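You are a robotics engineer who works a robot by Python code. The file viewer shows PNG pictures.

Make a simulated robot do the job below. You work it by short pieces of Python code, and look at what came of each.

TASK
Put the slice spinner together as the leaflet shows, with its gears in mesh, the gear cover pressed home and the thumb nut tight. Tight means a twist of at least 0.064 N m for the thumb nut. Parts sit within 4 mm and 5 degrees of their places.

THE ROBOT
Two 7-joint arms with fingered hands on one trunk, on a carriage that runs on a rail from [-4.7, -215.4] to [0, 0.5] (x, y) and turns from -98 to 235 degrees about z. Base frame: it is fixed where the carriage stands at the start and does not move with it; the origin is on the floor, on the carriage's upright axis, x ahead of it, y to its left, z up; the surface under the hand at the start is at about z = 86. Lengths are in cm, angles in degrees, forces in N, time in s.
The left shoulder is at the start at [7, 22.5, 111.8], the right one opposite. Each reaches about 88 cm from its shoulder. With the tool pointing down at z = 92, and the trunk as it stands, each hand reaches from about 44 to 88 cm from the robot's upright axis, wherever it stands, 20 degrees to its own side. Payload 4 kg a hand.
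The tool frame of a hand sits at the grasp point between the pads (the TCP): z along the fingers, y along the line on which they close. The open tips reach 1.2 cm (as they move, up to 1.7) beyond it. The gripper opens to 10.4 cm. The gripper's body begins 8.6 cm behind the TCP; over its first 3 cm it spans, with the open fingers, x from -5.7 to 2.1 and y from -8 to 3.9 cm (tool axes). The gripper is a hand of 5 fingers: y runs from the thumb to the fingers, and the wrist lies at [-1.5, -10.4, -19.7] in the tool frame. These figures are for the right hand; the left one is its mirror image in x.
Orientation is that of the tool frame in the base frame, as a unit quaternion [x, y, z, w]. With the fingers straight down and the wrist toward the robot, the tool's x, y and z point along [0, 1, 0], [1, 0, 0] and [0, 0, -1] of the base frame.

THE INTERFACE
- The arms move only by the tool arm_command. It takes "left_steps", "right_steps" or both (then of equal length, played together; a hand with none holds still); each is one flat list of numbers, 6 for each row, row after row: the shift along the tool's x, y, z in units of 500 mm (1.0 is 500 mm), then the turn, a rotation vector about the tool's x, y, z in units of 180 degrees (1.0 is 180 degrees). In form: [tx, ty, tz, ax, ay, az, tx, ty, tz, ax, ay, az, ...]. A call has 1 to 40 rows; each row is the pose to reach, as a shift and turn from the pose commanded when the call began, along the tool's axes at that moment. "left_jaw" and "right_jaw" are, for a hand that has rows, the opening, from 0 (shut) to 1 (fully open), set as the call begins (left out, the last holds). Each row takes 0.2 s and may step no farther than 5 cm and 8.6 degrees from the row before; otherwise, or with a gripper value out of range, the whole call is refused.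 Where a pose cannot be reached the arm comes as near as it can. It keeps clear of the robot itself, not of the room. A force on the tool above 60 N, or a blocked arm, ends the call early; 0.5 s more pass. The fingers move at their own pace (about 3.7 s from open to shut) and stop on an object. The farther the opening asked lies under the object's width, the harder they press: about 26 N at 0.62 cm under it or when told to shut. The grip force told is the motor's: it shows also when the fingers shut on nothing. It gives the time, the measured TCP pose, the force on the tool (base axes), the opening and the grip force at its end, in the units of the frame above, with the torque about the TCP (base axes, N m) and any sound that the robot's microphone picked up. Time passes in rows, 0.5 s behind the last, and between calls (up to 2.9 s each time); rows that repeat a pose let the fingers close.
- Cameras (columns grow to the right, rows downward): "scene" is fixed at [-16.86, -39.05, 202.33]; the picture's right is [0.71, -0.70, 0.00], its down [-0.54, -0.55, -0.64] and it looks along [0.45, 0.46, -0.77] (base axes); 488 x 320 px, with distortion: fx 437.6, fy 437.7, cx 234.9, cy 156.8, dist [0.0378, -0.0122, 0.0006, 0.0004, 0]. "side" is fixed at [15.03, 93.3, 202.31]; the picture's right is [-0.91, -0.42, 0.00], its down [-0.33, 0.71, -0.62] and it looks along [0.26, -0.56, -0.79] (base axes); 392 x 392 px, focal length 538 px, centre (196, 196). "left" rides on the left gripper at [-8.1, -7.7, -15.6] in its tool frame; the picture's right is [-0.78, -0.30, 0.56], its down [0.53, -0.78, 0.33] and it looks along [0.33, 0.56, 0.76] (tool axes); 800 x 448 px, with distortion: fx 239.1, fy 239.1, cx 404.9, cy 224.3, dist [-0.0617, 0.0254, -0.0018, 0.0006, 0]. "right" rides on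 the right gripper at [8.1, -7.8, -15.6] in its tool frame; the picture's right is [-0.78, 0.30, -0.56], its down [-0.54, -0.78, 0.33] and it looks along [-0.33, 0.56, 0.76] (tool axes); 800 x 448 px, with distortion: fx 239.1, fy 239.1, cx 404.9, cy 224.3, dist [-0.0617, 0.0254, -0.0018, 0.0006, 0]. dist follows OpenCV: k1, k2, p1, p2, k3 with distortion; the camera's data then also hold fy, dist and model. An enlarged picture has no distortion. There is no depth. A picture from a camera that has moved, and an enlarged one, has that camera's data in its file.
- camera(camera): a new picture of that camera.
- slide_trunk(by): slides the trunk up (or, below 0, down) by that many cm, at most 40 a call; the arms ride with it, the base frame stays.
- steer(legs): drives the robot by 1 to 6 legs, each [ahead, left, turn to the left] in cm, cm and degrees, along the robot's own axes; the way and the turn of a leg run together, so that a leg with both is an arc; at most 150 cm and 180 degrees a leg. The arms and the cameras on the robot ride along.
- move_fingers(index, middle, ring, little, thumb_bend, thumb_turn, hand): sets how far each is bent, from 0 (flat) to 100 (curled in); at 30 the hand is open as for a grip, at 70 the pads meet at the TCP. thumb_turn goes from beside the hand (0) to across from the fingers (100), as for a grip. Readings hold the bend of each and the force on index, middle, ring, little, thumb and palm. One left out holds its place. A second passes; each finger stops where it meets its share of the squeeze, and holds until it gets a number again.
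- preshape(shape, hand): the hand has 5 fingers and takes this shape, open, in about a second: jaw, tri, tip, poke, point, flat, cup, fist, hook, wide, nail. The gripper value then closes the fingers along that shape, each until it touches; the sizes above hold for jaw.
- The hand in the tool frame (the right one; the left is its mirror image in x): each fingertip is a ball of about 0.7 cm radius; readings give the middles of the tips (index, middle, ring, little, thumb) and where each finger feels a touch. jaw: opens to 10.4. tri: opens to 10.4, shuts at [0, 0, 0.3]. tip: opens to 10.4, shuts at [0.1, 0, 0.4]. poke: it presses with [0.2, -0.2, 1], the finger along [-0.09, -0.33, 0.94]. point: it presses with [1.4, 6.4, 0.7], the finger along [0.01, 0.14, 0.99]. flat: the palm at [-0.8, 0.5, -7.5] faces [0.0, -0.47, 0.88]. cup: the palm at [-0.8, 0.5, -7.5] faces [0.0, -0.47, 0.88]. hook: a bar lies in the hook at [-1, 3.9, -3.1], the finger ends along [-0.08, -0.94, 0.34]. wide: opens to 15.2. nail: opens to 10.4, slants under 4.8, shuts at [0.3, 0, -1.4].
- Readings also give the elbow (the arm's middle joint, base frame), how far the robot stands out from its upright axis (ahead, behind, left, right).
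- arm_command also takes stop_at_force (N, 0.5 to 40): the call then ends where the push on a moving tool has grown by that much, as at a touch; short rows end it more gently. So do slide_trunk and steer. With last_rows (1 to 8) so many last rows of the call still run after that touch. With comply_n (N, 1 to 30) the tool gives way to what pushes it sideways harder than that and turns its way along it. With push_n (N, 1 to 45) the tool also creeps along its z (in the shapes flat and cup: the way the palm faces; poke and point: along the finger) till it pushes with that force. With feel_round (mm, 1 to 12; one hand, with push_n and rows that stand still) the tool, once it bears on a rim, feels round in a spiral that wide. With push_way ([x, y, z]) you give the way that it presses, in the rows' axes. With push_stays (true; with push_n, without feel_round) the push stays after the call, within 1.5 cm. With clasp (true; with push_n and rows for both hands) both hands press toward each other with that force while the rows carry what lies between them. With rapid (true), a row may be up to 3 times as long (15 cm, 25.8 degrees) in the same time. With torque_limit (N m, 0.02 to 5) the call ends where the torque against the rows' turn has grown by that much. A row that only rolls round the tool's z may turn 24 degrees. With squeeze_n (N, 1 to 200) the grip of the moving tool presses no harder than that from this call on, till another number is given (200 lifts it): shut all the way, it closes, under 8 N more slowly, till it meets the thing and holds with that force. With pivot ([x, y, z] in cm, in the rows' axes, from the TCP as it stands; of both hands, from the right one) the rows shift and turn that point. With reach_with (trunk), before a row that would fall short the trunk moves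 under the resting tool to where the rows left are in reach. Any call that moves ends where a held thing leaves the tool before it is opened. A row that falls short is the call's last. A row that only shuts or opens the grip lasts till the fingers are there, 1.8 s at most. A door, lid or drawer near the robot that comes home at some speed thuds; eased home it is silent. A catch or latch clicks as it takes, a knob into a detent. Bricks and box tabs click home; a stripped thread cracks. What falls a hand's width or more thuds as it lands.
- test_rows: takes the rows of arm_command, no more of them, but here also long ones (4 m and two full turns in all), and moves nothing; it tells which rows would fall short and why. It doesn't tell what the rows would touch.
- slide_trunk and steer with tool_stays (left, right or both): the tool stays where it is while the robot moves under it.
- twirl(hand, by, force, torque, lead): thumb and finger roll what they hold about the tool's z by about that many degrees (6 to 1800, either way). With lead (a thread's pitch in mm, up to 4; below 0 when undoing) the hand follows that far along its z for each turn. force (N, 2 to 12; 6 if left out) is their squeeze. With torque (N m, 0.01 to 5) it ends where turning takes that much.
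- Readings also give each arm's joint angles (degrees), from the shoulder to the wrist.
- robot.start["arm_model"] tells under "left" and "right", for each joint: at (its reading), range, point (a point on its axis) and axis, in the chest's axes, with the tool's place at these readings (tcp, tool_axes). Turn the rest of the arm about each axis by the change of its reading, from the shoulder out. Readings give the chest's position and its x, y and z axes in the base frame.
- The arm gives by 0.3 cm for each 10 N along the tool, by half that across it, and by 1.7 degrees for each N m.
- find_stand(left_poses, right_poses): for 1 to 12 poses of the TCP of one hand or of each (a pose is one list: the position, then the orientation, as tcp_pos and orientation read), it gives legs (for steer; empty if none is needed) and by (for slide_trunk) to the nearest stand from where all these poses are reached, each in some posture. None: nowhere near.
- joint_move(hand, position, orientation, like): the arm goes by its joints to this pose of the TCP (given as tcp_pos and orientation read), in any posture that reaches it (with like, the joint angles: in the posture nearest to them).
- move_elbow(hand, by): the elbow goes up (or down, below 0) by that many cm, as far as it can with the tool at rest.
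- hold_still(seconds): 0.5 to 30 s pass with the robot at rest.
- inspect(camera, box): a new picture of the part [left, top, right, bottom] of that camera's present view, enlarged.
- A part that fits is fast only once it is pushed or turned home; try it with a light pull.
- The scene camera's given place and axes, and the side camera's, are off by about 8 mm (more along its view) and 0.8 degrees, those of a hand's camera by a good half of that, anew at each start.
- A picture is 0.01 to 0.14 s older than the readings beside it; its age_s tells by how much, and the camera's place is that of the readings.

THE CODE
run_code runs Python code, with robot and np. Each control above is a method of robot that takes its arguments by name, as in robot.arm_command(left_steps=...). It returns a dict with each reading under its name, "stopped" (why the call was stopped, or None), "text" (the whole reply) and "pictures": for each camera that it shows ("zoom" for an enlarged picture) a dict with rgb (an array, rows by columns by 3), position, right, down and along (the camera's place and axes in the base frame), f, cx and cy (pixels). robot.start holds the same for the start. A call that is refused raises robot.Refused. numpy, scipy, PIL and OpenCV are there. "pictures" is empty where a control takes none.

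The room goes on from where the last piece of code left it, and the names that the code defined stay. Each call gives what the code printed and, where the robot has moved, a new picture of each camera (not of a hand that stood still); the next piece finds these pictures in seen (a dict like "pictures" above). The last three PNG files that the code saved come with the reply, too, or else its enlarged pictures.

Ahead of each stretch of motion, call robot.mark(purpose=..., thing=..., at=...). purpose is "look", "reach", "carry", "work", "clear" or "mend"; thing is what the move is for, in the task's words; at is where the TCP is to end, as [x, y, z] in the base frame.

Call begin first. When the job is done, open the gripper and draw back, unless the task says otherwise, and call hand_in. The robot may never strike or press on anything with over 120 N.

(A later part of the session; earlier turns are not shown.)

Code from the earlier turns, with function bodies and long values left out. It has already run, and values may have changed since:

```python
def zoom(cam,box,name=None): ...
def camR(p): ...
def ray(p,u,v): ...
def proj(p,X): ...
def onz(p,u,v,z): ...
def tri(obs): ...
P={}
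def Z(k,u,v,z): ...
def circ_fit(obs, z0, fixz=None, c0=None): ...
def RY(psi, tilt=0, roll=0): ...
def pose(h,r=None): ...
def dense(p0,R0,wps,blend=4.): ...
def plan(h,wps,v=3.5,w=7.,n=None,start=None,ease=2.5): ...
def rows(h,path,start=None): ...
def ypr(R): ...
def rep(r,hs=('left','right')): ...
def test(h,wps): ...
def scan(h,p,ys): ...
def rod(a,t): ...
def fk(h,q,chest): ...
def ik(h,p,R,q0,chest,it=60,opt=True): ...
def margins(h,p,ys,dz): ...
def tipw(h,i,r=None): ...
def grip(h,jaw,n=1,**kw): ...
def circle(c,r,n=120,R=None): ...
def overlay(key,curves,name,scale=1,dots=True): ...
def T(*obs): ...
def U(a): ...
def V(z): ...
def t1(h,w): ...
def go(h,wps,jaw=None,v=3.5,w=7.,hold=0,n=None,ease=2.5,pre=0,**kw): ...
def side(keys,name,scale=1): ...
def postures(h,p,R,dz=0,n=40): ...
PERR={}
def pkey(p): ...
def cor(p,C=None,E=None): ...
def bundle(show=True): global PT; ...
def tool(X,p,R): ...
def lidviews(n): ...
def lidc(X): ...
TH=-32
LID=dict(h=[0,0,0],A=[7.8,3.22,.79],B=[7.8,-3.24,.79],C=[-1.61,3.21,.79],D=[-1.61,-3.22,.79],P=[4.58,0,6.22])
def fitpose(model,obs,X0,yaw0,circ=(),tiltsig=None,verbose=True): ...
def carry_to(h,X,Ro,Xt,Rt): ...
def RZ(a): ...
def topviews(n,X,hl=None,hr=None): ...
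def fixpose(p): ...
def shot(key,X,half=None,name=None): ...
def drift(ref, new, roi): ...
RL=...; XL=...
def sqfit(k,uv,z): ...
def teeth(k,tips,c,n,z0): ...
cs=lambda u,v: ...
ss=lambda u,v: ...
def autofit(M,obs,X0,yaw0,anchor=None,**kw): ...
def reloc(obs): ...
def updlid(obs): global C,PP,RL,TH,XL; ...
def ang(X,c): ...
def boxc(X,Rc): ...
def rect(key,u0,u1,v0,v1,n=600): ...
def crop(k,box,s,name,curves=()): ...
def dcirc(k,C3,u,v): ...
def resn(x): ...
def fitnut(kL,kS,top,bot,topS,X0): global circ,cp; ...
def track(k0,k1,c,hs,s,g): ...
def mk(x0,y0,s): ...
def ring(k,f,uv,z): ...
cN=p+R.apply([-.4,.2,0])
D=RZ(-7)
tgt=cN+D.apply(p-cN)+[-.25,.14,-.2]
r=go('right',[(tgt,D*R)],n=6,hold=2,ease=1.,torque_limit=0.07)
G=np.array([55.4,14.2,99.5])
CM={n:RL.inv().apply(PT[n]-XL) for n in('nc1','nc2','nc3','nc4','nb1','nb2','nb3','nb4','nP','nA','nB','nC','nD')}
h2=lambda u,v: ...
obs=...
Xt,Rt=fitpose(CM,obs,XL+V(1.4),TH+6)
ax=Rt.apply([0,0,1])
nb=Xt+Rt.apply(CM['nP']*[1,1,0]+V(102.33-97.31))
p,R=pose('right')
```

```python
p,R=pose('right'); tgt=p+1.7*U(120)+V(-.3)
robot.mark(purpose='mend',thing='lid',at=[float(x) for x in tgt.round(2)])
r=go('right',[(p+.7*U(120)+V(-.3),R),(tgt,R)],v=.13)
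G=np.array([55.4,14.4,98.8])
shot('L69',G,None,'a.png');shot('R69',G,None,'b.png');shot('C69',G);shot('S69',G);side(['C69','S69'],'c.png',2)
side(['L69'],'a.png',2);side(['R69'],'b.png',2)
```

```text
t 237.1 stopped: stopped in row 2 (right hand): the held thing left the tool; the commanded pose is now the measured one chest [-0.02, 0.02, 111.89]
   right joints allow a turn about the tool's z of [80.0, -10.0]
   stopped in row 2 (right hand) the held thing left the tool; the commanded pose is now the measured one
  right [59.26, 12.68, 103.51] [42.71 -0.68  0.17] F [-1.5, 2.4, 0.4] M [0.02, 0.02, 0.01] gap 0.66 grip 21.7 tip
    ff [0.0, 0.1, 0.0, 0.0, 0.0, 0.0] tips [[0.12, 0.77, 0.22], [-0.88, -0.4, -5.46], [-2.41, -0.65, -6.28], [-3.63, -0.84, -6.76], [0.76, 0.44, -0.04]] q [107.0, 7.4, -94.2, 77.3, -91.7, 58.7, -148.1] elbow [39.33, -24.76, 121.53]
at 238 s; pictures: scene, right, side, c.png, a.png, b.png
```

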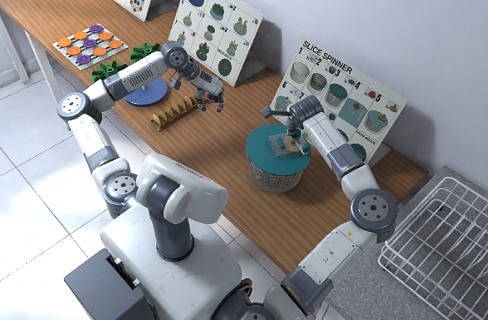

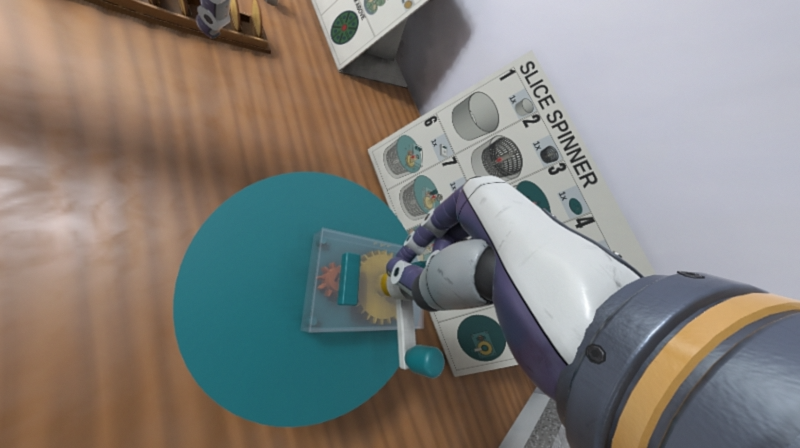

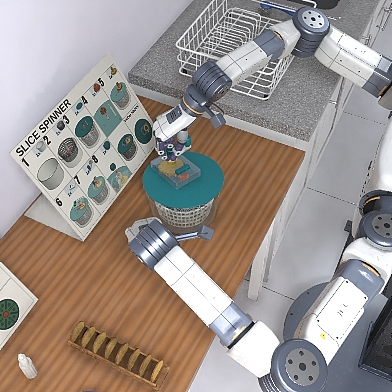

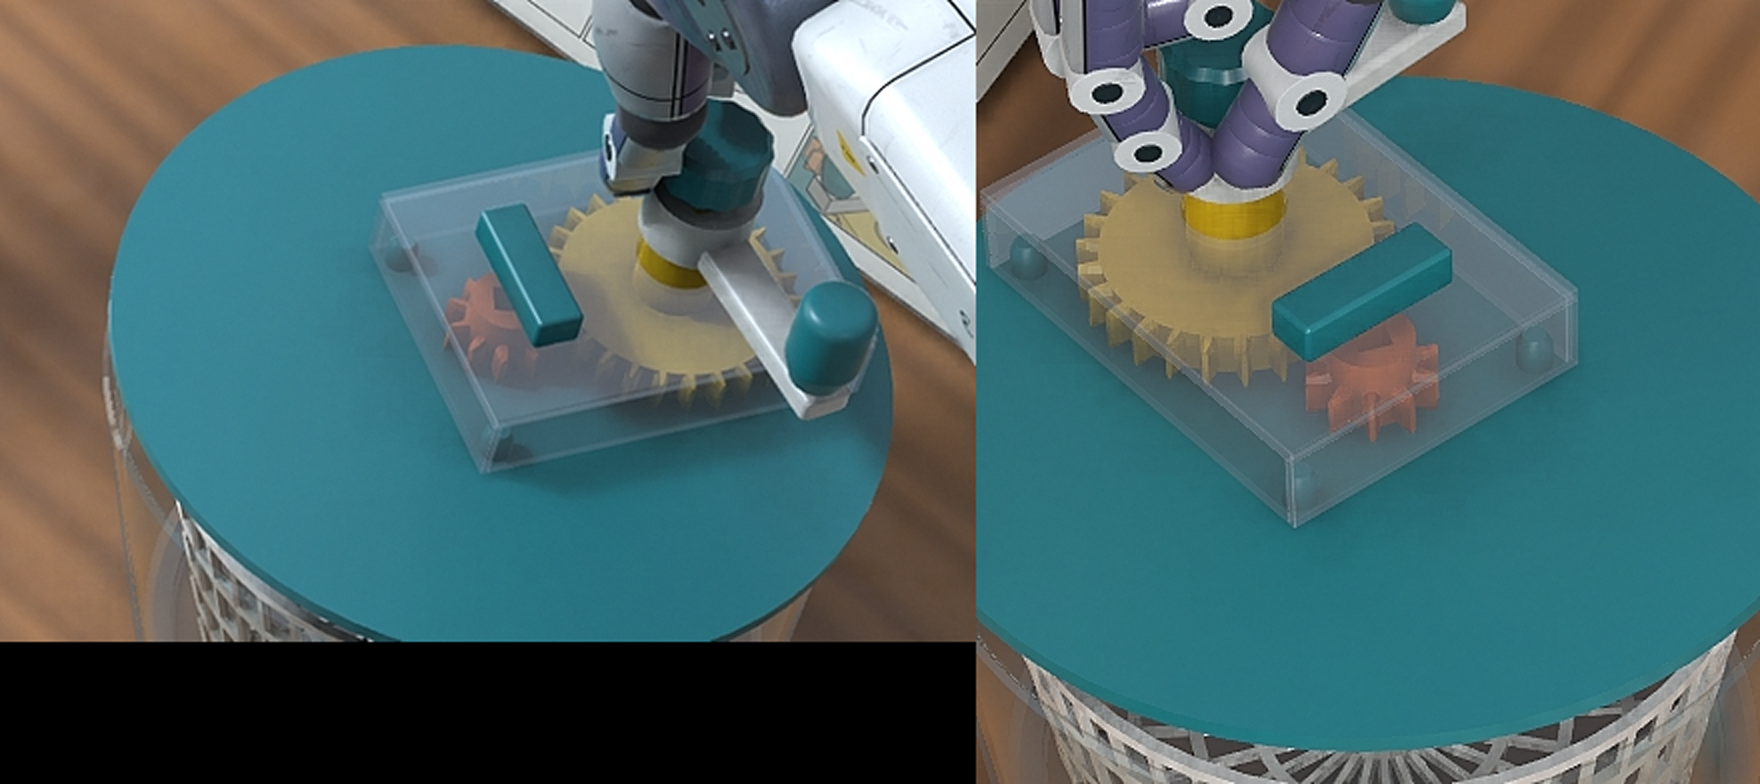

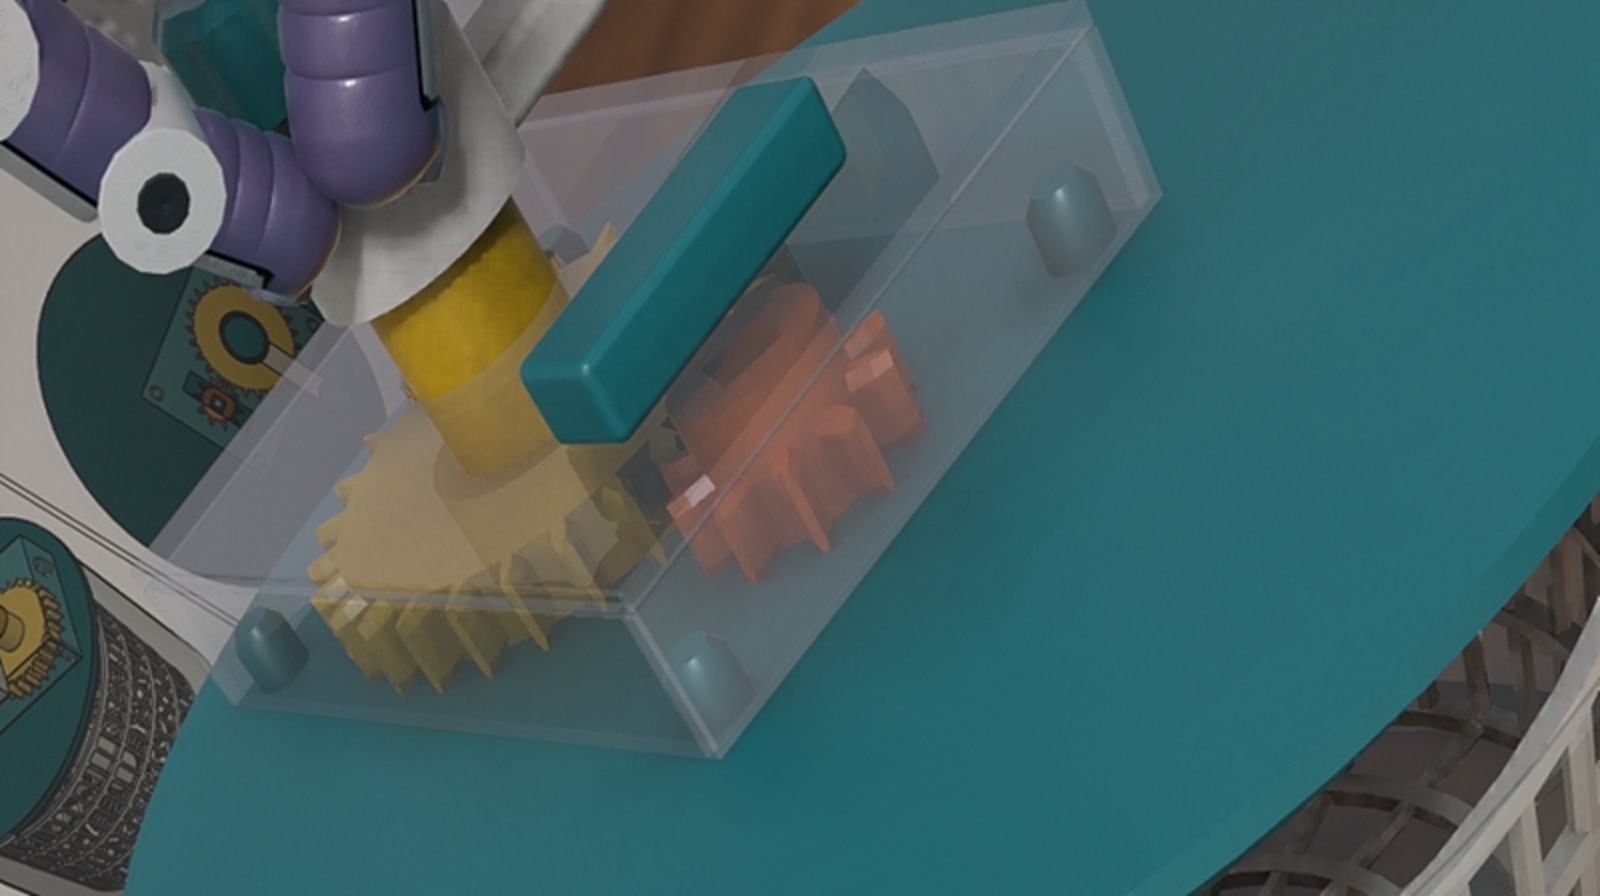

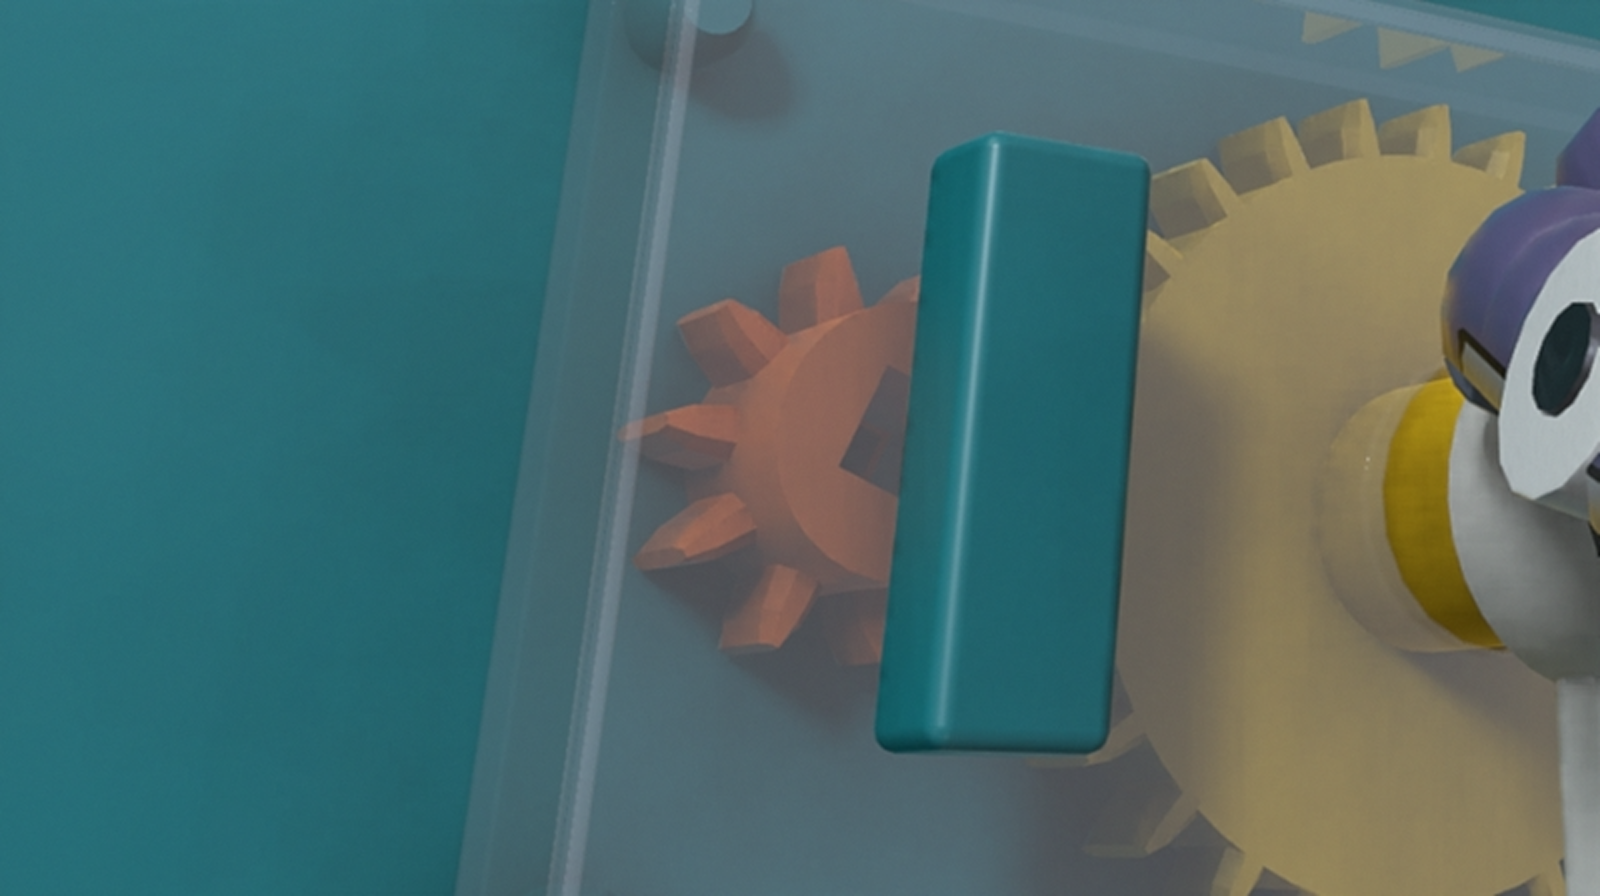

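```python
p,R=pose('right'); tgt=p+1.8*U(122)+V(-.15)
robot.mark(purpose='mend',thing='lid',at=[float(x) for x in tgt.round(2)])
r=go('right',[(p+.6*U(122)+V(-.15),R),(tgt,R)],v=.13)
shot('L70',G,None,'a.png');shot('R70',G,None,'b.png');shot('C70',G);shot('S70',G);side(['C70','S70'],'c.png',2)
side(['L70'],'a.png',2);side(['R70'],'b.png',2)
```

```text
t 240.1 stopped: stopped in row 12 (right hand): the held thing left the tool; the commanded pose is now the measured one chest [0.0, -0.07, 111.78]
   right joints allow a turn about the tool's z of [80.0, -10.0]
   stopped in row 12 (right hand) the held thing left the tool; the commanded pose is now the measured one
  right [58.59, 13.86, 103.41] [42.71 -0.57  0.12] F [0.1, 0.4, -0.5] M [0.0, 0.0, -0.03] gap 0.35 grip 0.0 tip
    ff [0.0, 0.1, 0.0, 0.0, 0.0, 0.0] tips [[0.14, 0.96, 0.38], [-0.9, -0.28, -5.79], [-2.52, -0.49, -6.52], [-3.76, -0.59, -6.97], [0.34, -0.14, 0.27]] q [107.2, 6.1, -94.4, 77.6, -92.4, 58.7, -146.3] elbow [39.65, -24.24, 121.69]
at 240 s; pictures: scene, right, side, c.png, a.png, b.png
```

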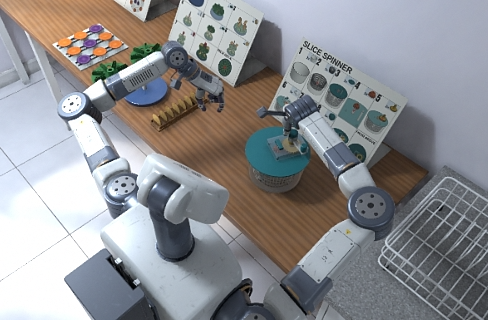

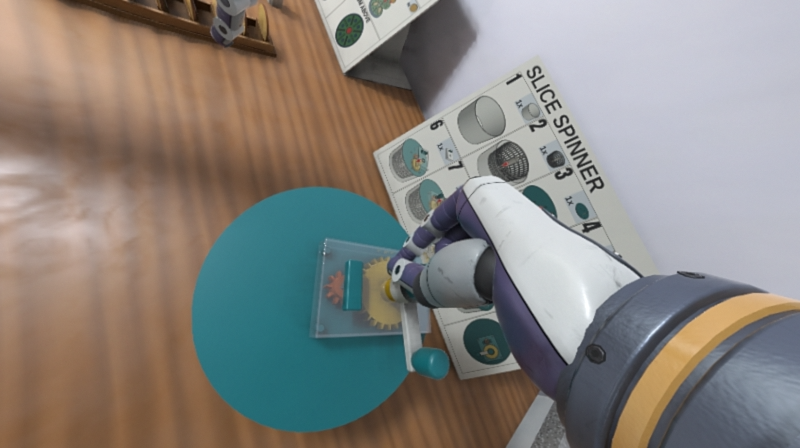

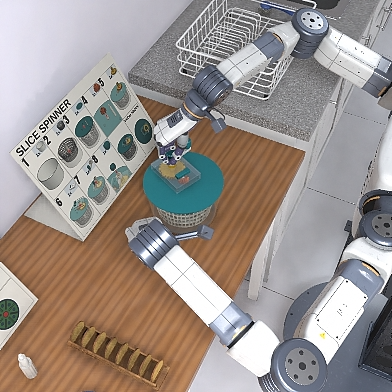

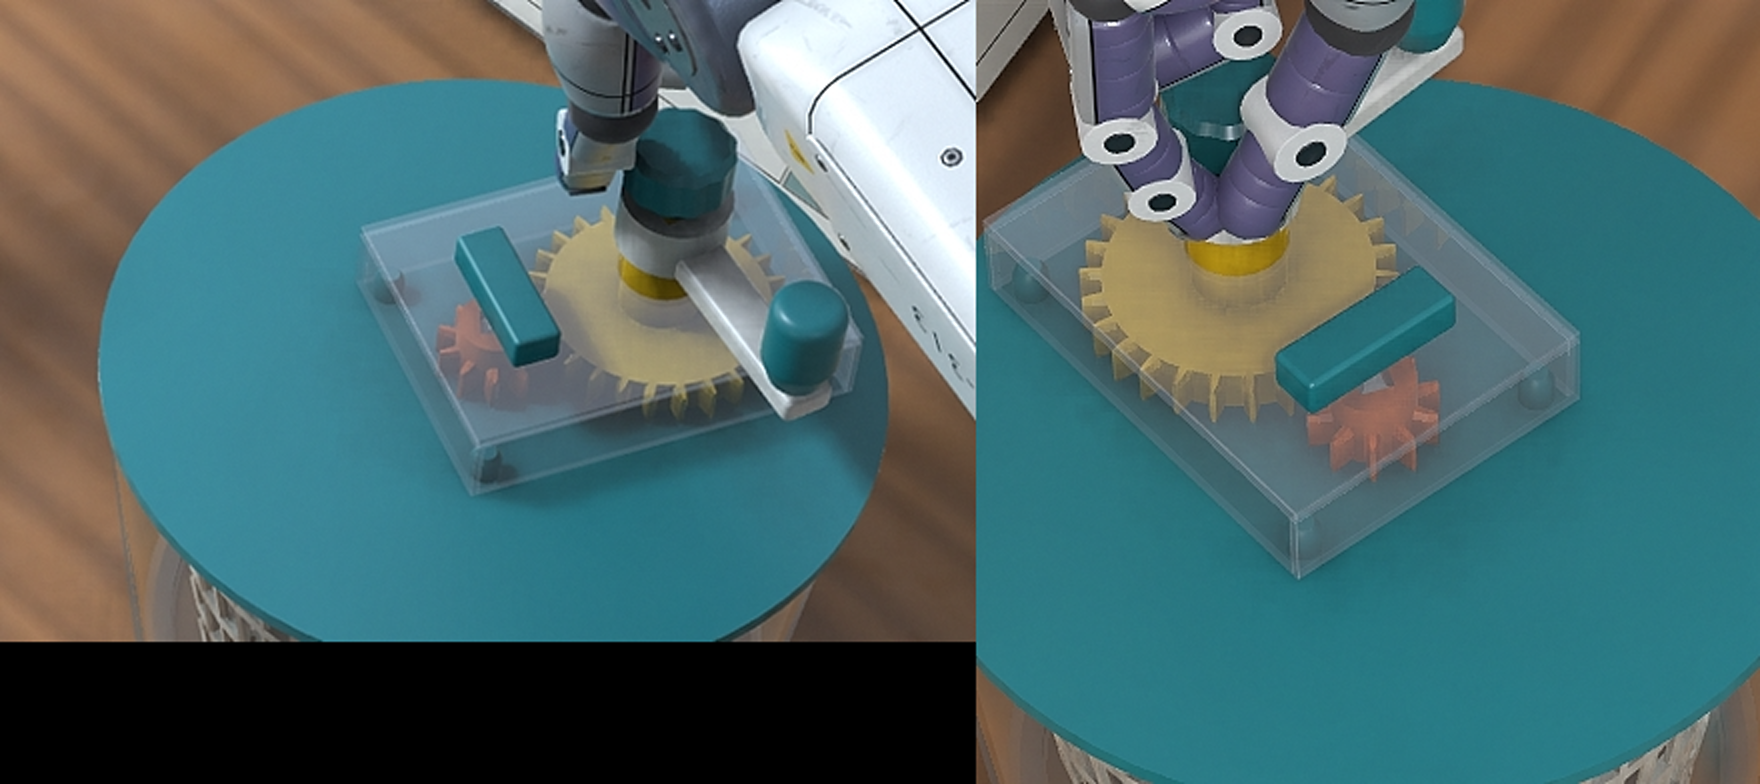

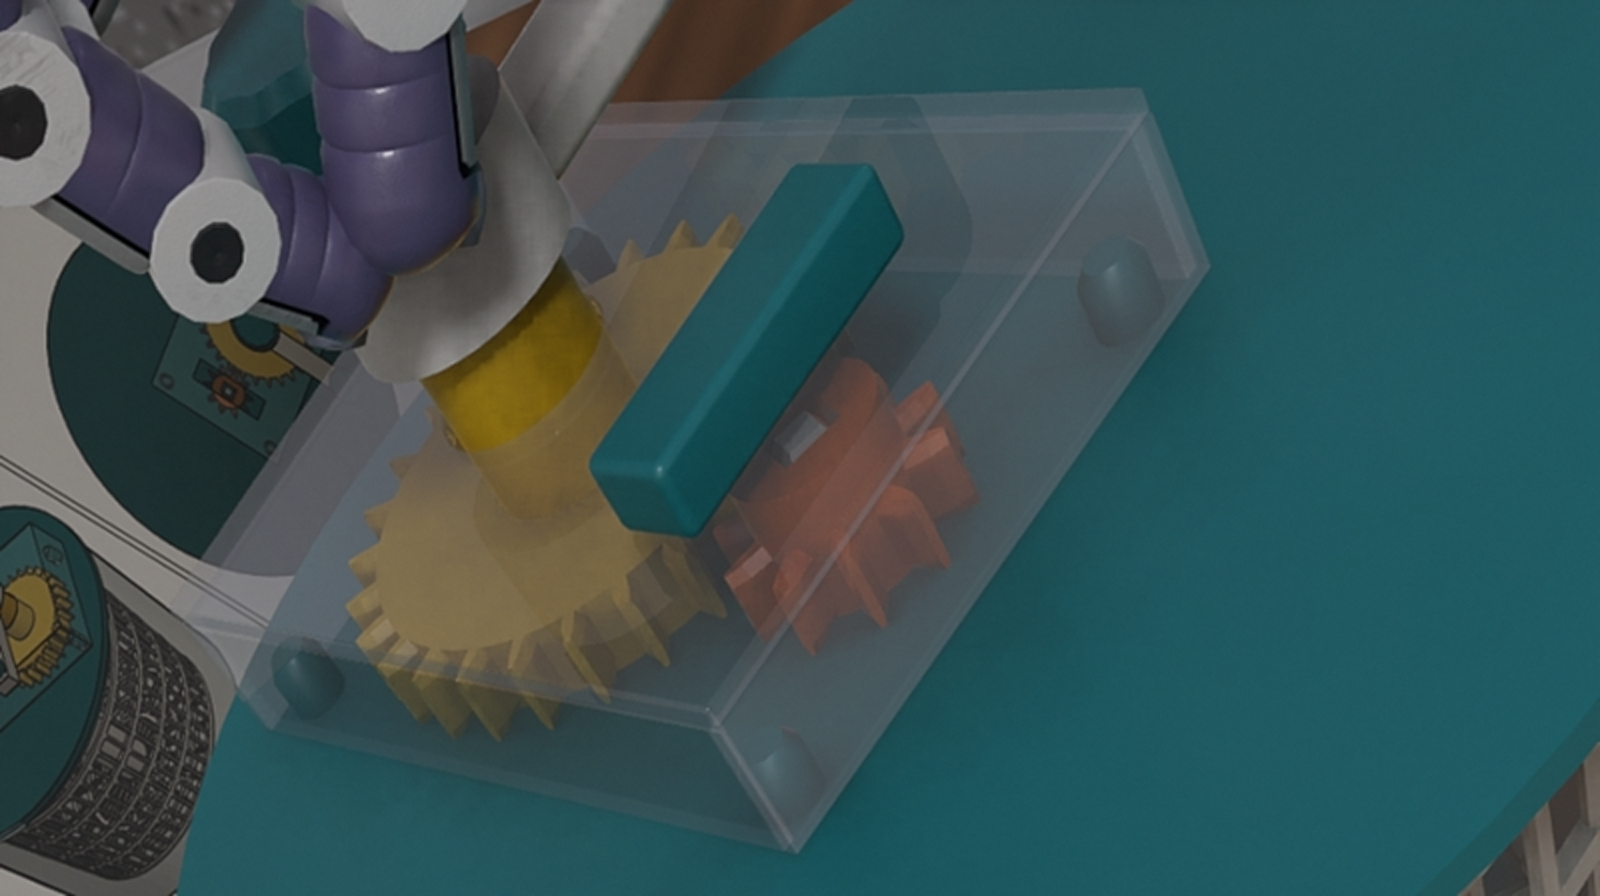

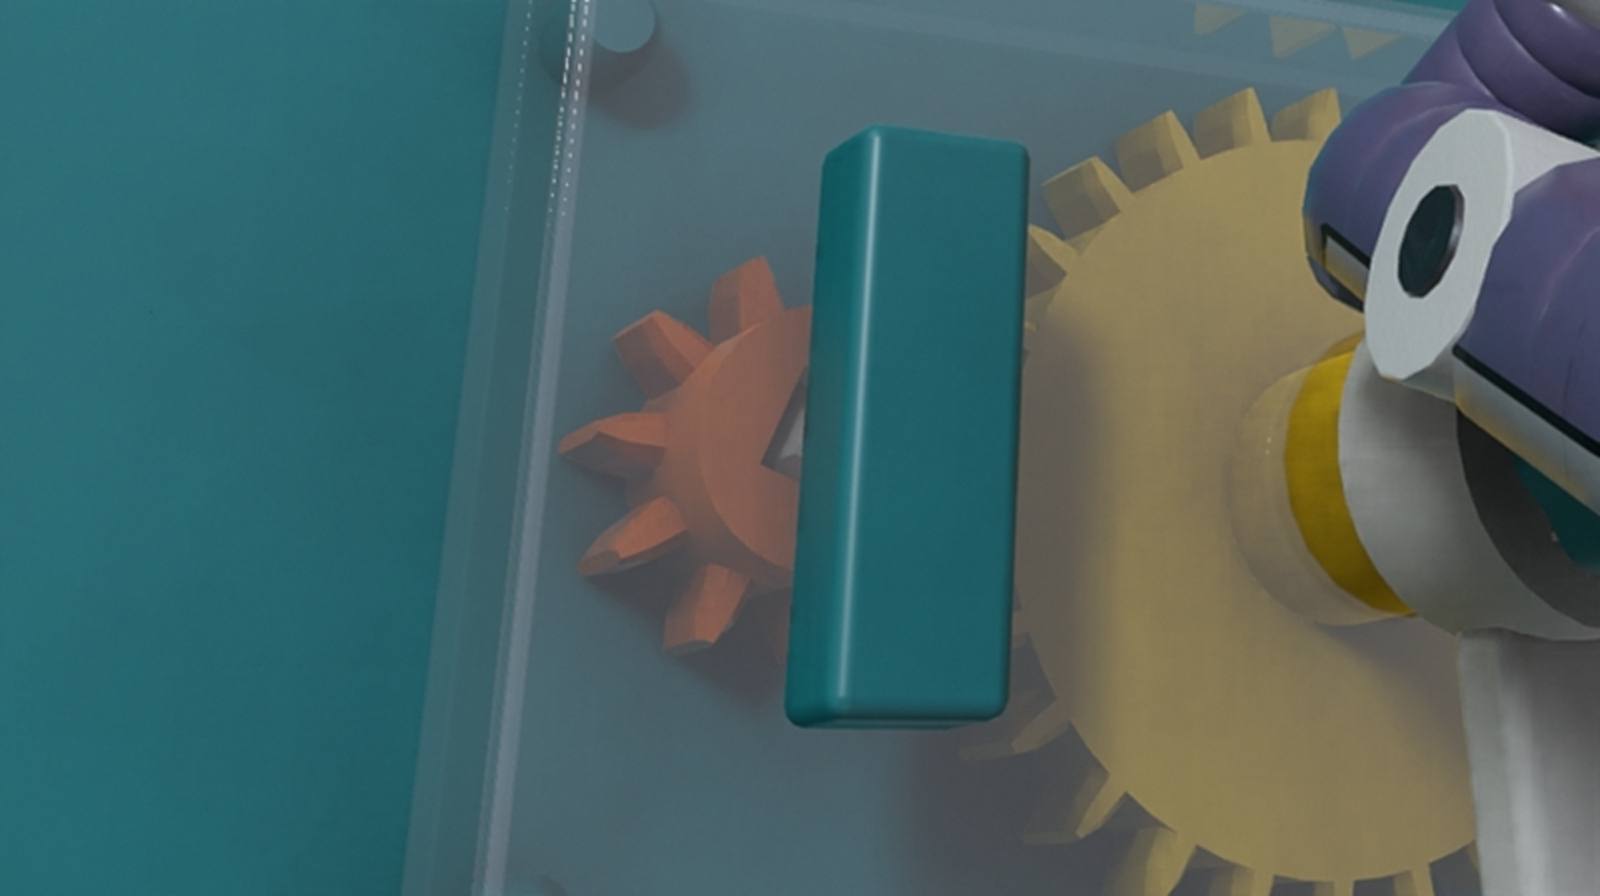

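```python
PERR[pkey(P['L70'])]=PERR[pkey(P['L58'])]
obs=[('nc2','L70',*h2(1143,90)),('nb2','L70',*h2(1210,267)),('nc3','L70',*h2(712,715)),('nb3','L70',*h2(797,854)),('nc4','L70',*h2(172,608)),('nb4','L70',*h2(268,729)),
('nc3','S70',*ss(1296,516)),('nb3','S70',*ss(1298,579)),('nc2','S70',*ss(1579,334)),('nb2','S70',*ss(1580,400)),('nc4','S70',*ss(984,222)),('nb4','S70',*ss(990,288)),
('nc3','C70',*cs(362,228)),('nb3','C70',*cs(357,284)),('nc2','C70',*cs(477,441)),('nb2','C70',*cs(473,495)),('nc1','C70',*cs(863,338)),('nb1','C70',*cs(853,394))]
Xt,Rt=fitpose(CM,obs,XL,TH+6)
nb=Xt+Rt.apply(CM['nP']*[1,1,0]+V(102.33-97.31)); print('nut bottom',nb)
x,ph=ring('R66',mk(160,20,2),[(469,395),(467,292),(500,222),(562,182),(636,188),(710,250),(752,338),(759,432),(520,500)],104.4); print('66',x,ph)
N=np.array([59.65,12.45,103.5])
shot('L71',N);shot('C71',N);shot('S71',N);shot('R71',N)
fl=crop('L71',(270,70,570,370),4,'a.png');fc=crop('C71',(194,105,294,205),10,'b.png');fs=crop('S71',(140,125,260,265),8,'c.png')
```

```text
pos [55.42 14.04 97.36] tilt about x,y [-0.03  0.39] yaw -25.14 res [ 0.1  0.3  0.5 -1.3 -3.4  2.1 -1.3  1.7 -2.8  3.6 -3.2  1.3  1.7 -1.2  2.4 -0.9  2.7 -1.1  2.1 -2.   1.4 -1.1  1.8 -1.8 -0.7  1.1 -0.8 -0.3 -0.3  3.1 -1.7
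  2.3  0.8  2.2  0.1  0.5  0. ]
nut bottom [ 59.602  12.102 102.356]
66 [59.903 12.388  1.202] -1.4623145555059882
at 240 s; pictures: a.png, b.png, c.png
```

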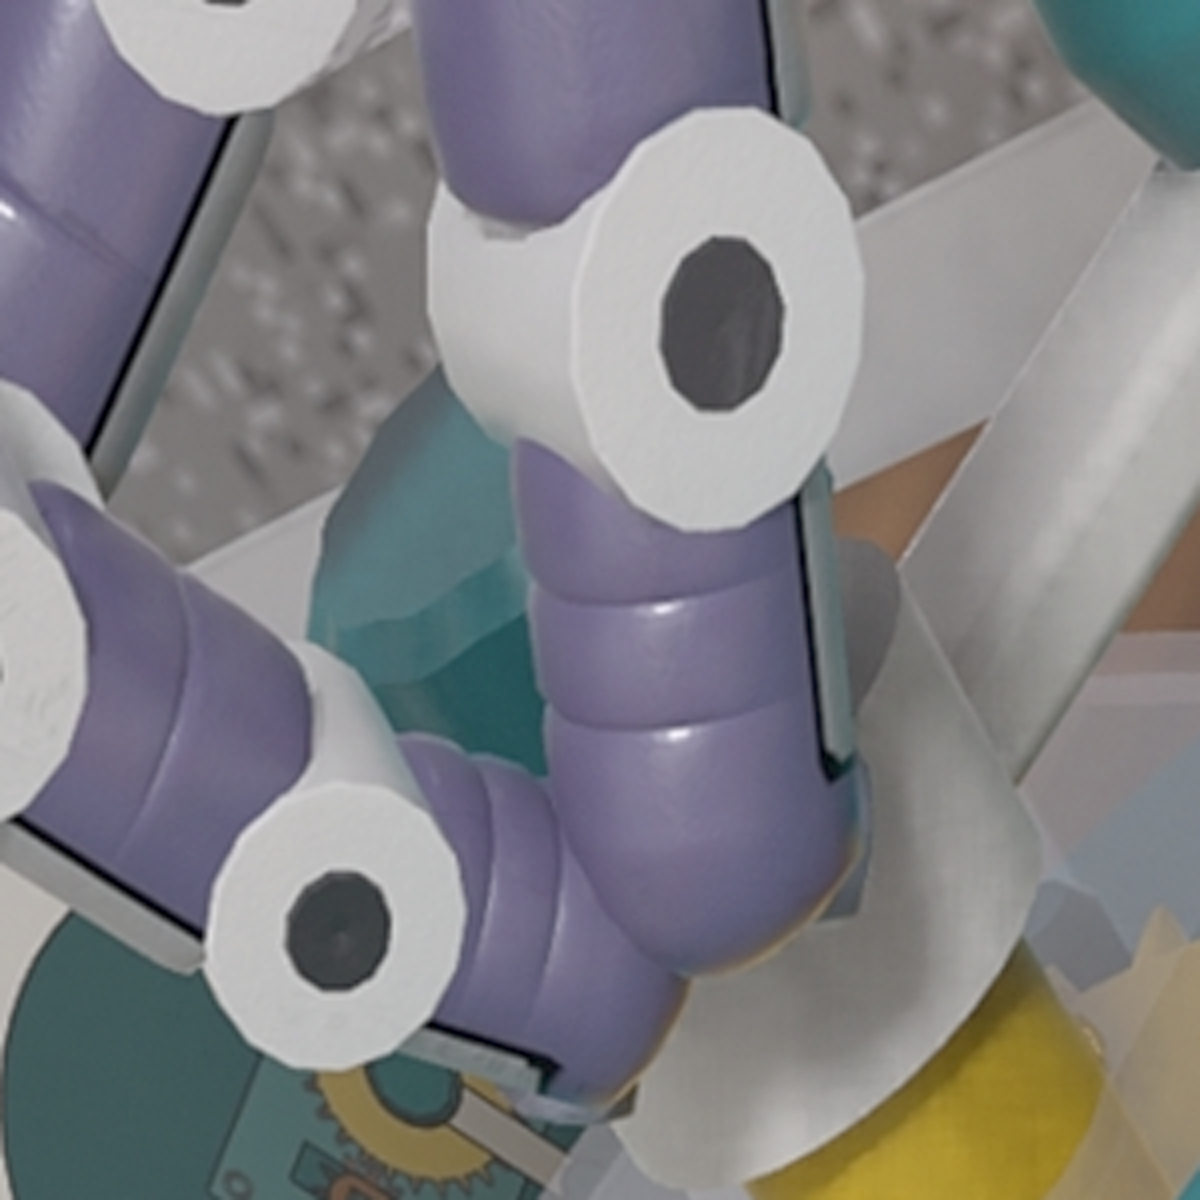

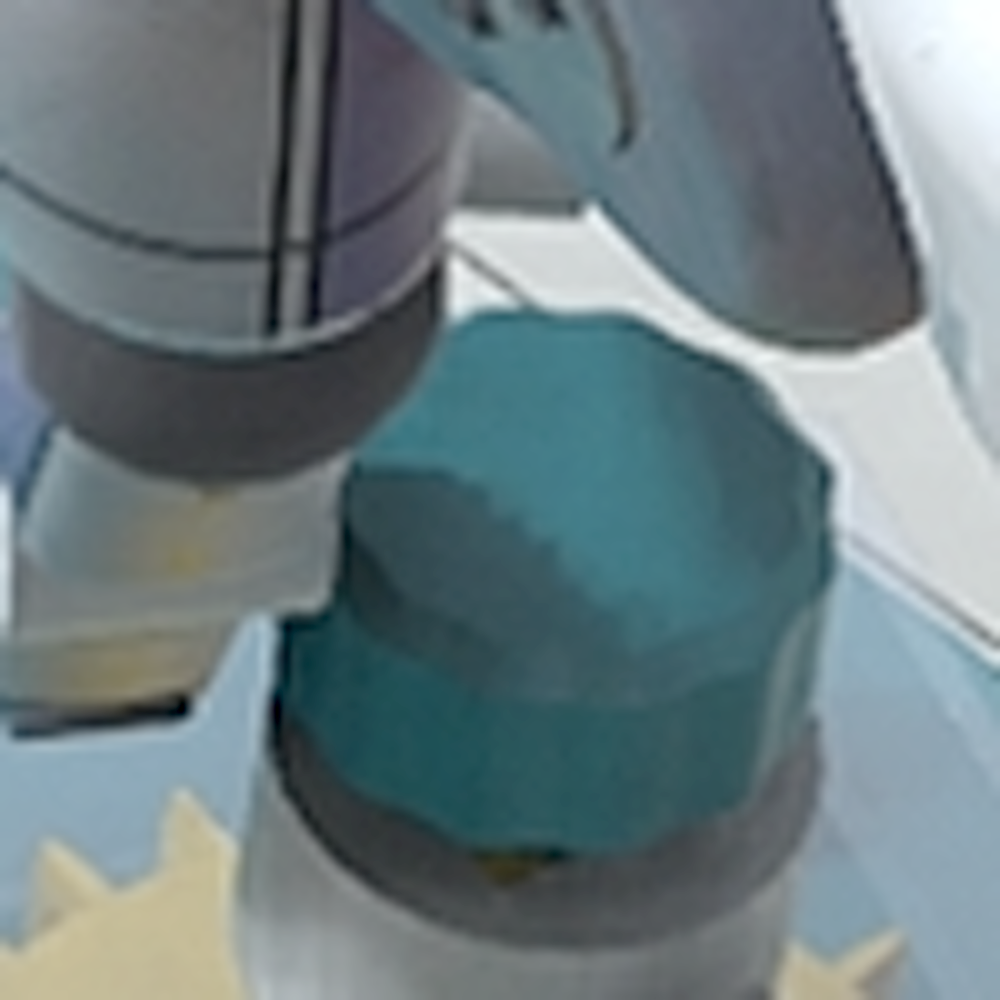

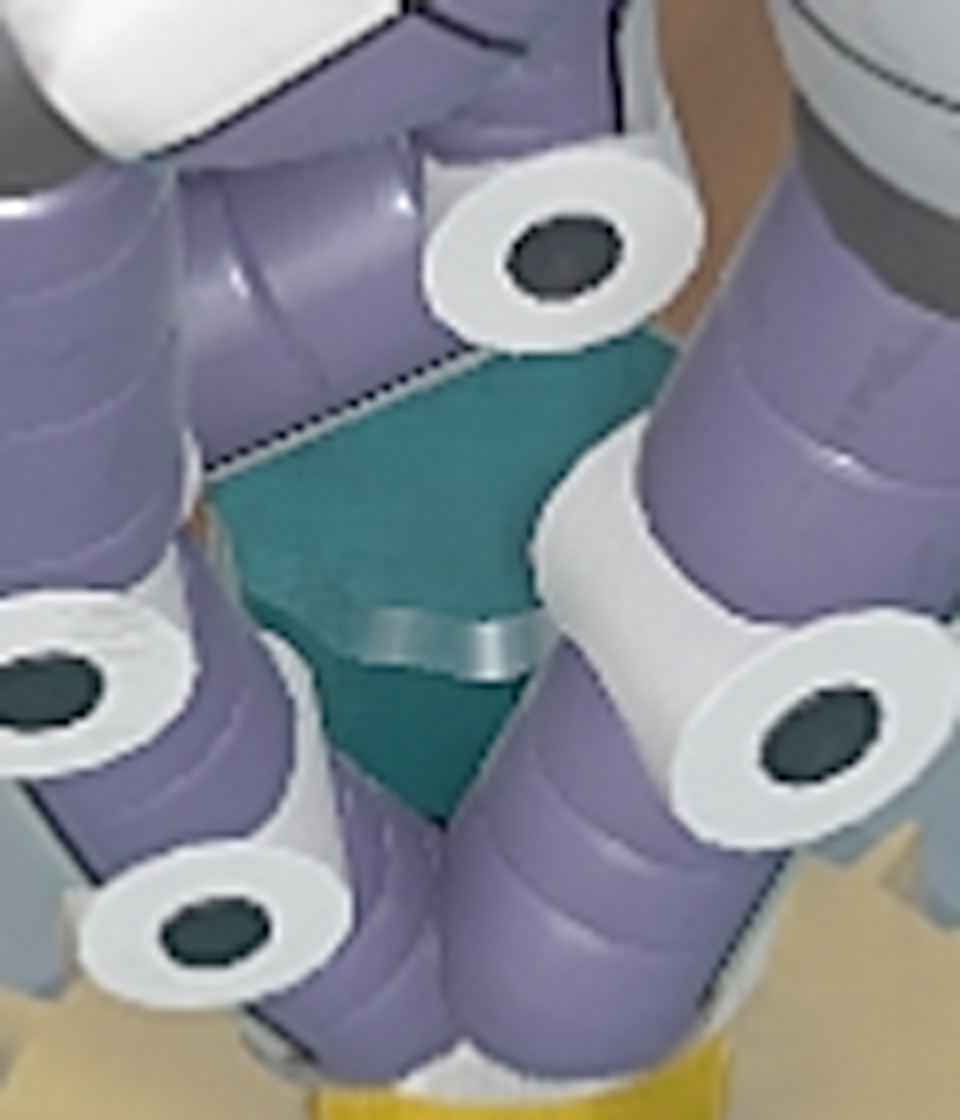

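```python
p,R=pose('right'); NX=np.array([59.66,12.22,0]); R1=RY(43)
tgt=NX+V(106.4)-R1.apply([-.2,0,0])
robot.mark(purpose='mend',thing='thumb nut',at=[float(x) for x in (tgt*[1,1,0]+V(103.85)).round(2)])
r=go('right',[(p+.5*U(125)+V(.6),R,.4),(p+.5*U(125)+V(2.7),R1,.6),(tgt,R1)],v=1.0)
r=rep(robot.preshape(shape='tri',hand='right'),('right',))
r=grip('right',0.42)
N=np.array([59.65,12.3,104.])
topviews(72,N)
fr=crop('R72',(160,20,620,380),2,'b.png')
```

```text
t 242.3 stopped: None chest [0.0, -0.08, 111.78]
   right joints allow a turn about the tool's z of [80.0, -10.0]
  right [59.43, 12.4, 106.3] [43.08 -0.16  0.2 ] F [0.1, 0.4, 0.1] M [-0.02, -0.04, -0.04] gap 0.02 grip 2.9 tip
    ff [0.0, 0.0, 0.0, 0.0, 0.1, 0.0] tips [[0.06, 0.65, 0.35], [-0.87, -0.34, -5.29], [-2.47, -0.6, -6.08], [-3.66, -0.67, -6.59], [0.06, -0.41, 0.19]] q [108.7, 7.2, -92.0, 74.9, -89.0, 61.7, -151.4] elbow [38.95, -24.95, 122.52]
t 243.2 stopped: None chest [0.0, -0.08, 111.78]
  right [59.44, 12.41, 106.29] [43.08 -0.16  0.2 ] F [0.8, -0.3, -0.3] M [-0.01, -0.01, 0.03] gap 9.52 grip 0.1 tri
    ff [0.1, 0.0, 0.1, 0.0, 0.0, 0.0] tips [[0.83, 5.75, 0.22], [-0.9, 5.3, 0.42], [-2.45, -0.56, -5.72], [-3.54, -0.79, -6.28], [0.0, -5.8, 0.17]] q [108.7, 7.2, -92.0, 74.8, -89.0, 61.7, -151.4] elbow [38.95, -24.95, 122.52]
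t 245.2 stopped: None chest [0.0, -0.08, 111.78]
   left_mean force [0.12, -0.04, 0.14]
   right_mean force [-0.04, 0.13, 0.02]
   right joints allow a turn about the tool's z of [80.0, -10.0]
  right [59.44, 12.41, 106.29] [43.08 -0.16  0.2 ] F [0.2, 0.1, 0.5] M [0.0, -0.04, 0.01] gap 4.37 grip 0.1 tri
    ff [0.1, 0.0, 0.0, 0.1, 0.0, 0.0] tips [[0.8, 2.86, 0.47], [-0.9, 2.9, 0.4], [-2.5, -0.68, -5.46], [-3.64, -0.8, -6.11], [0.0, -2.89, 0.24]] q [108.7, 7.2, -92.0, 74.8, -89.0, 61.7, -151.4] elbow [38.95, -24.95, 122.52]
at 245 s; pictures: scene, right, side, a.png, c.png, b.png
```

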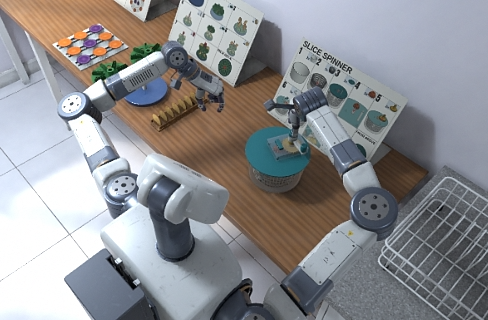

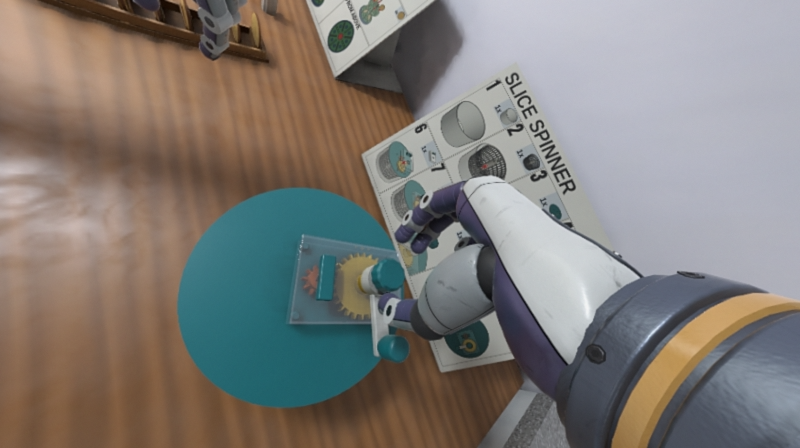

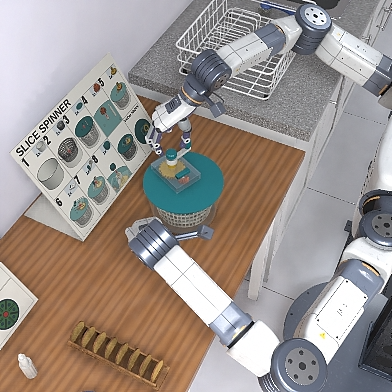

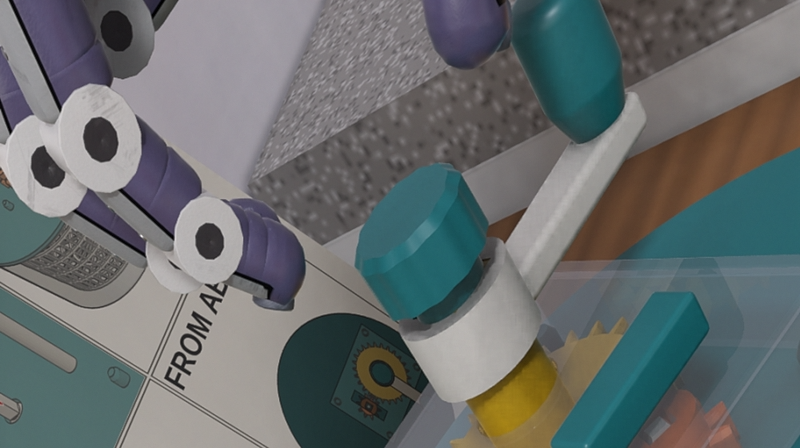

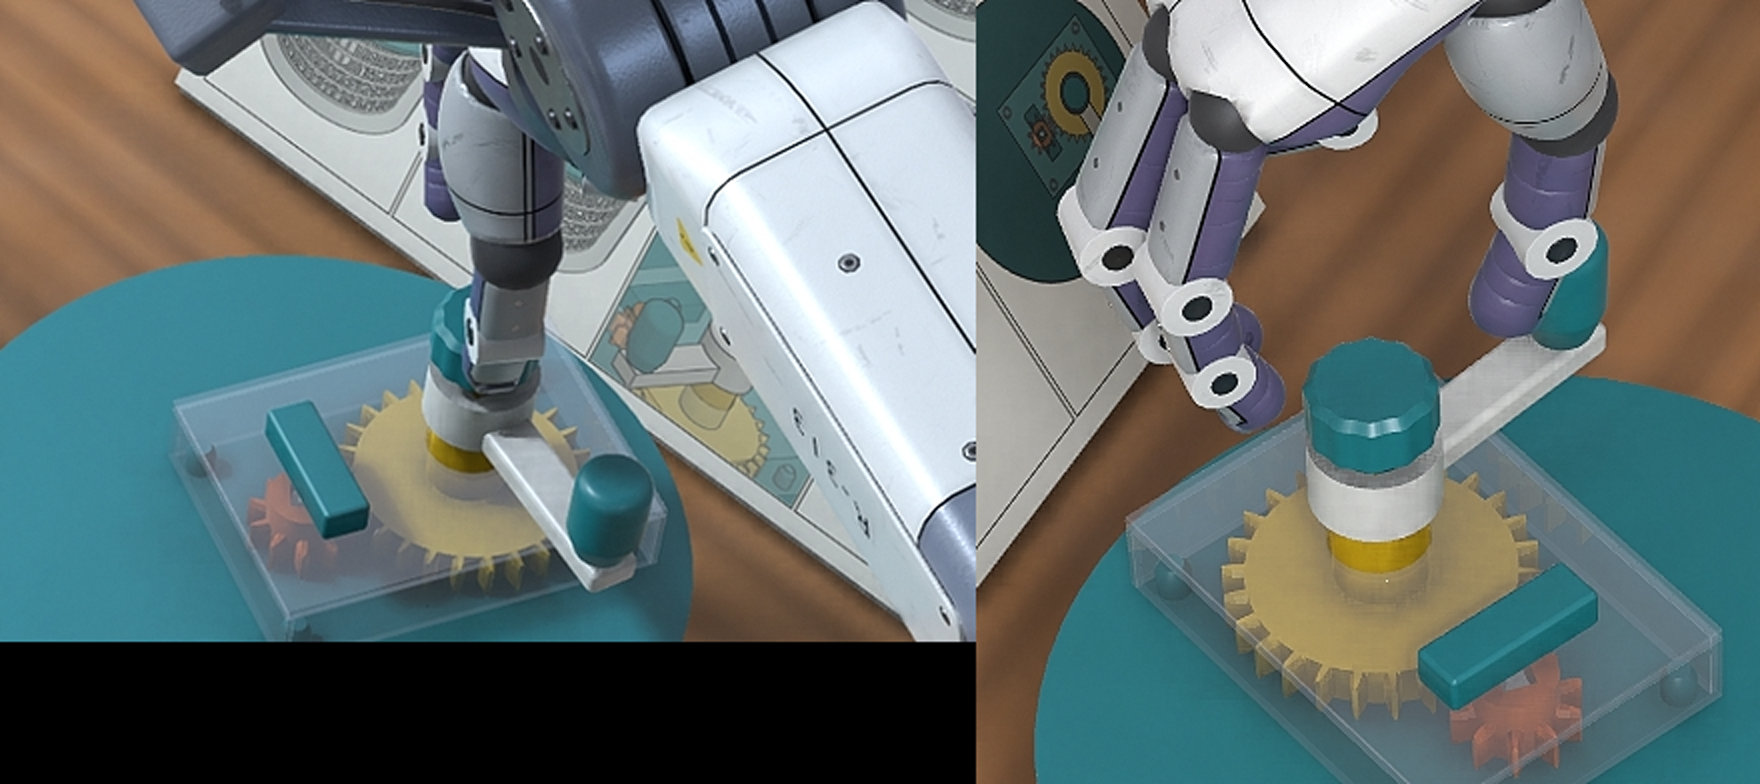

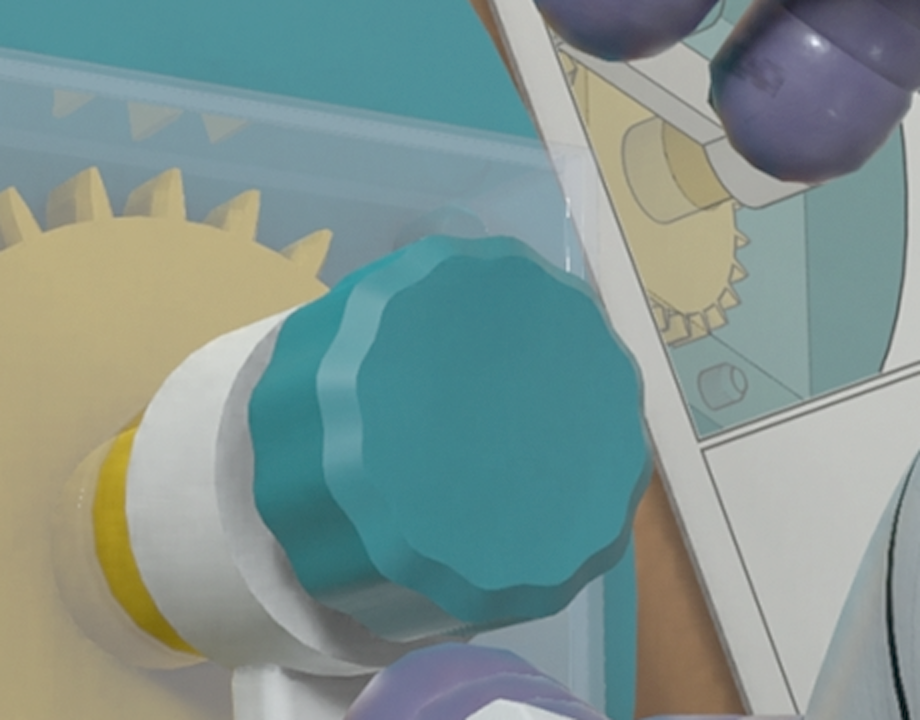

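```python
p,R=pose('right')
x,ph=ring('R72',fr,[(363,462),(357,373),(382,305),(432,264),(497,258),(560,280),(608,335),(641,410),(646,480),(612,552),(555,586),(480,588),(407,542)][:5]+[(612,548),(555,586),(480,588),(407,542)],104.23); print(x,ph,tool(np.r_[x[:2],104.23],p,R))
PERR[pkey(P['L72'])]=PERR[pkey(P['L58'])]
fl=crop('L72',(270,70,570,370),4,'a.png');fs=crop('S72',(140,125,260,265),8,'c.png')
crop('R72',(270,120,500,350),5,'b.png',[circle(np.r_[x[:2],104.23],1.23,12,RZ(ph))])
```

```text
[59.624 12.152  1.22 ] -3.703853203243847 [-0.32 -0.05  2.06]
at 245 s; pictures: a.png, c.png, b.png
```

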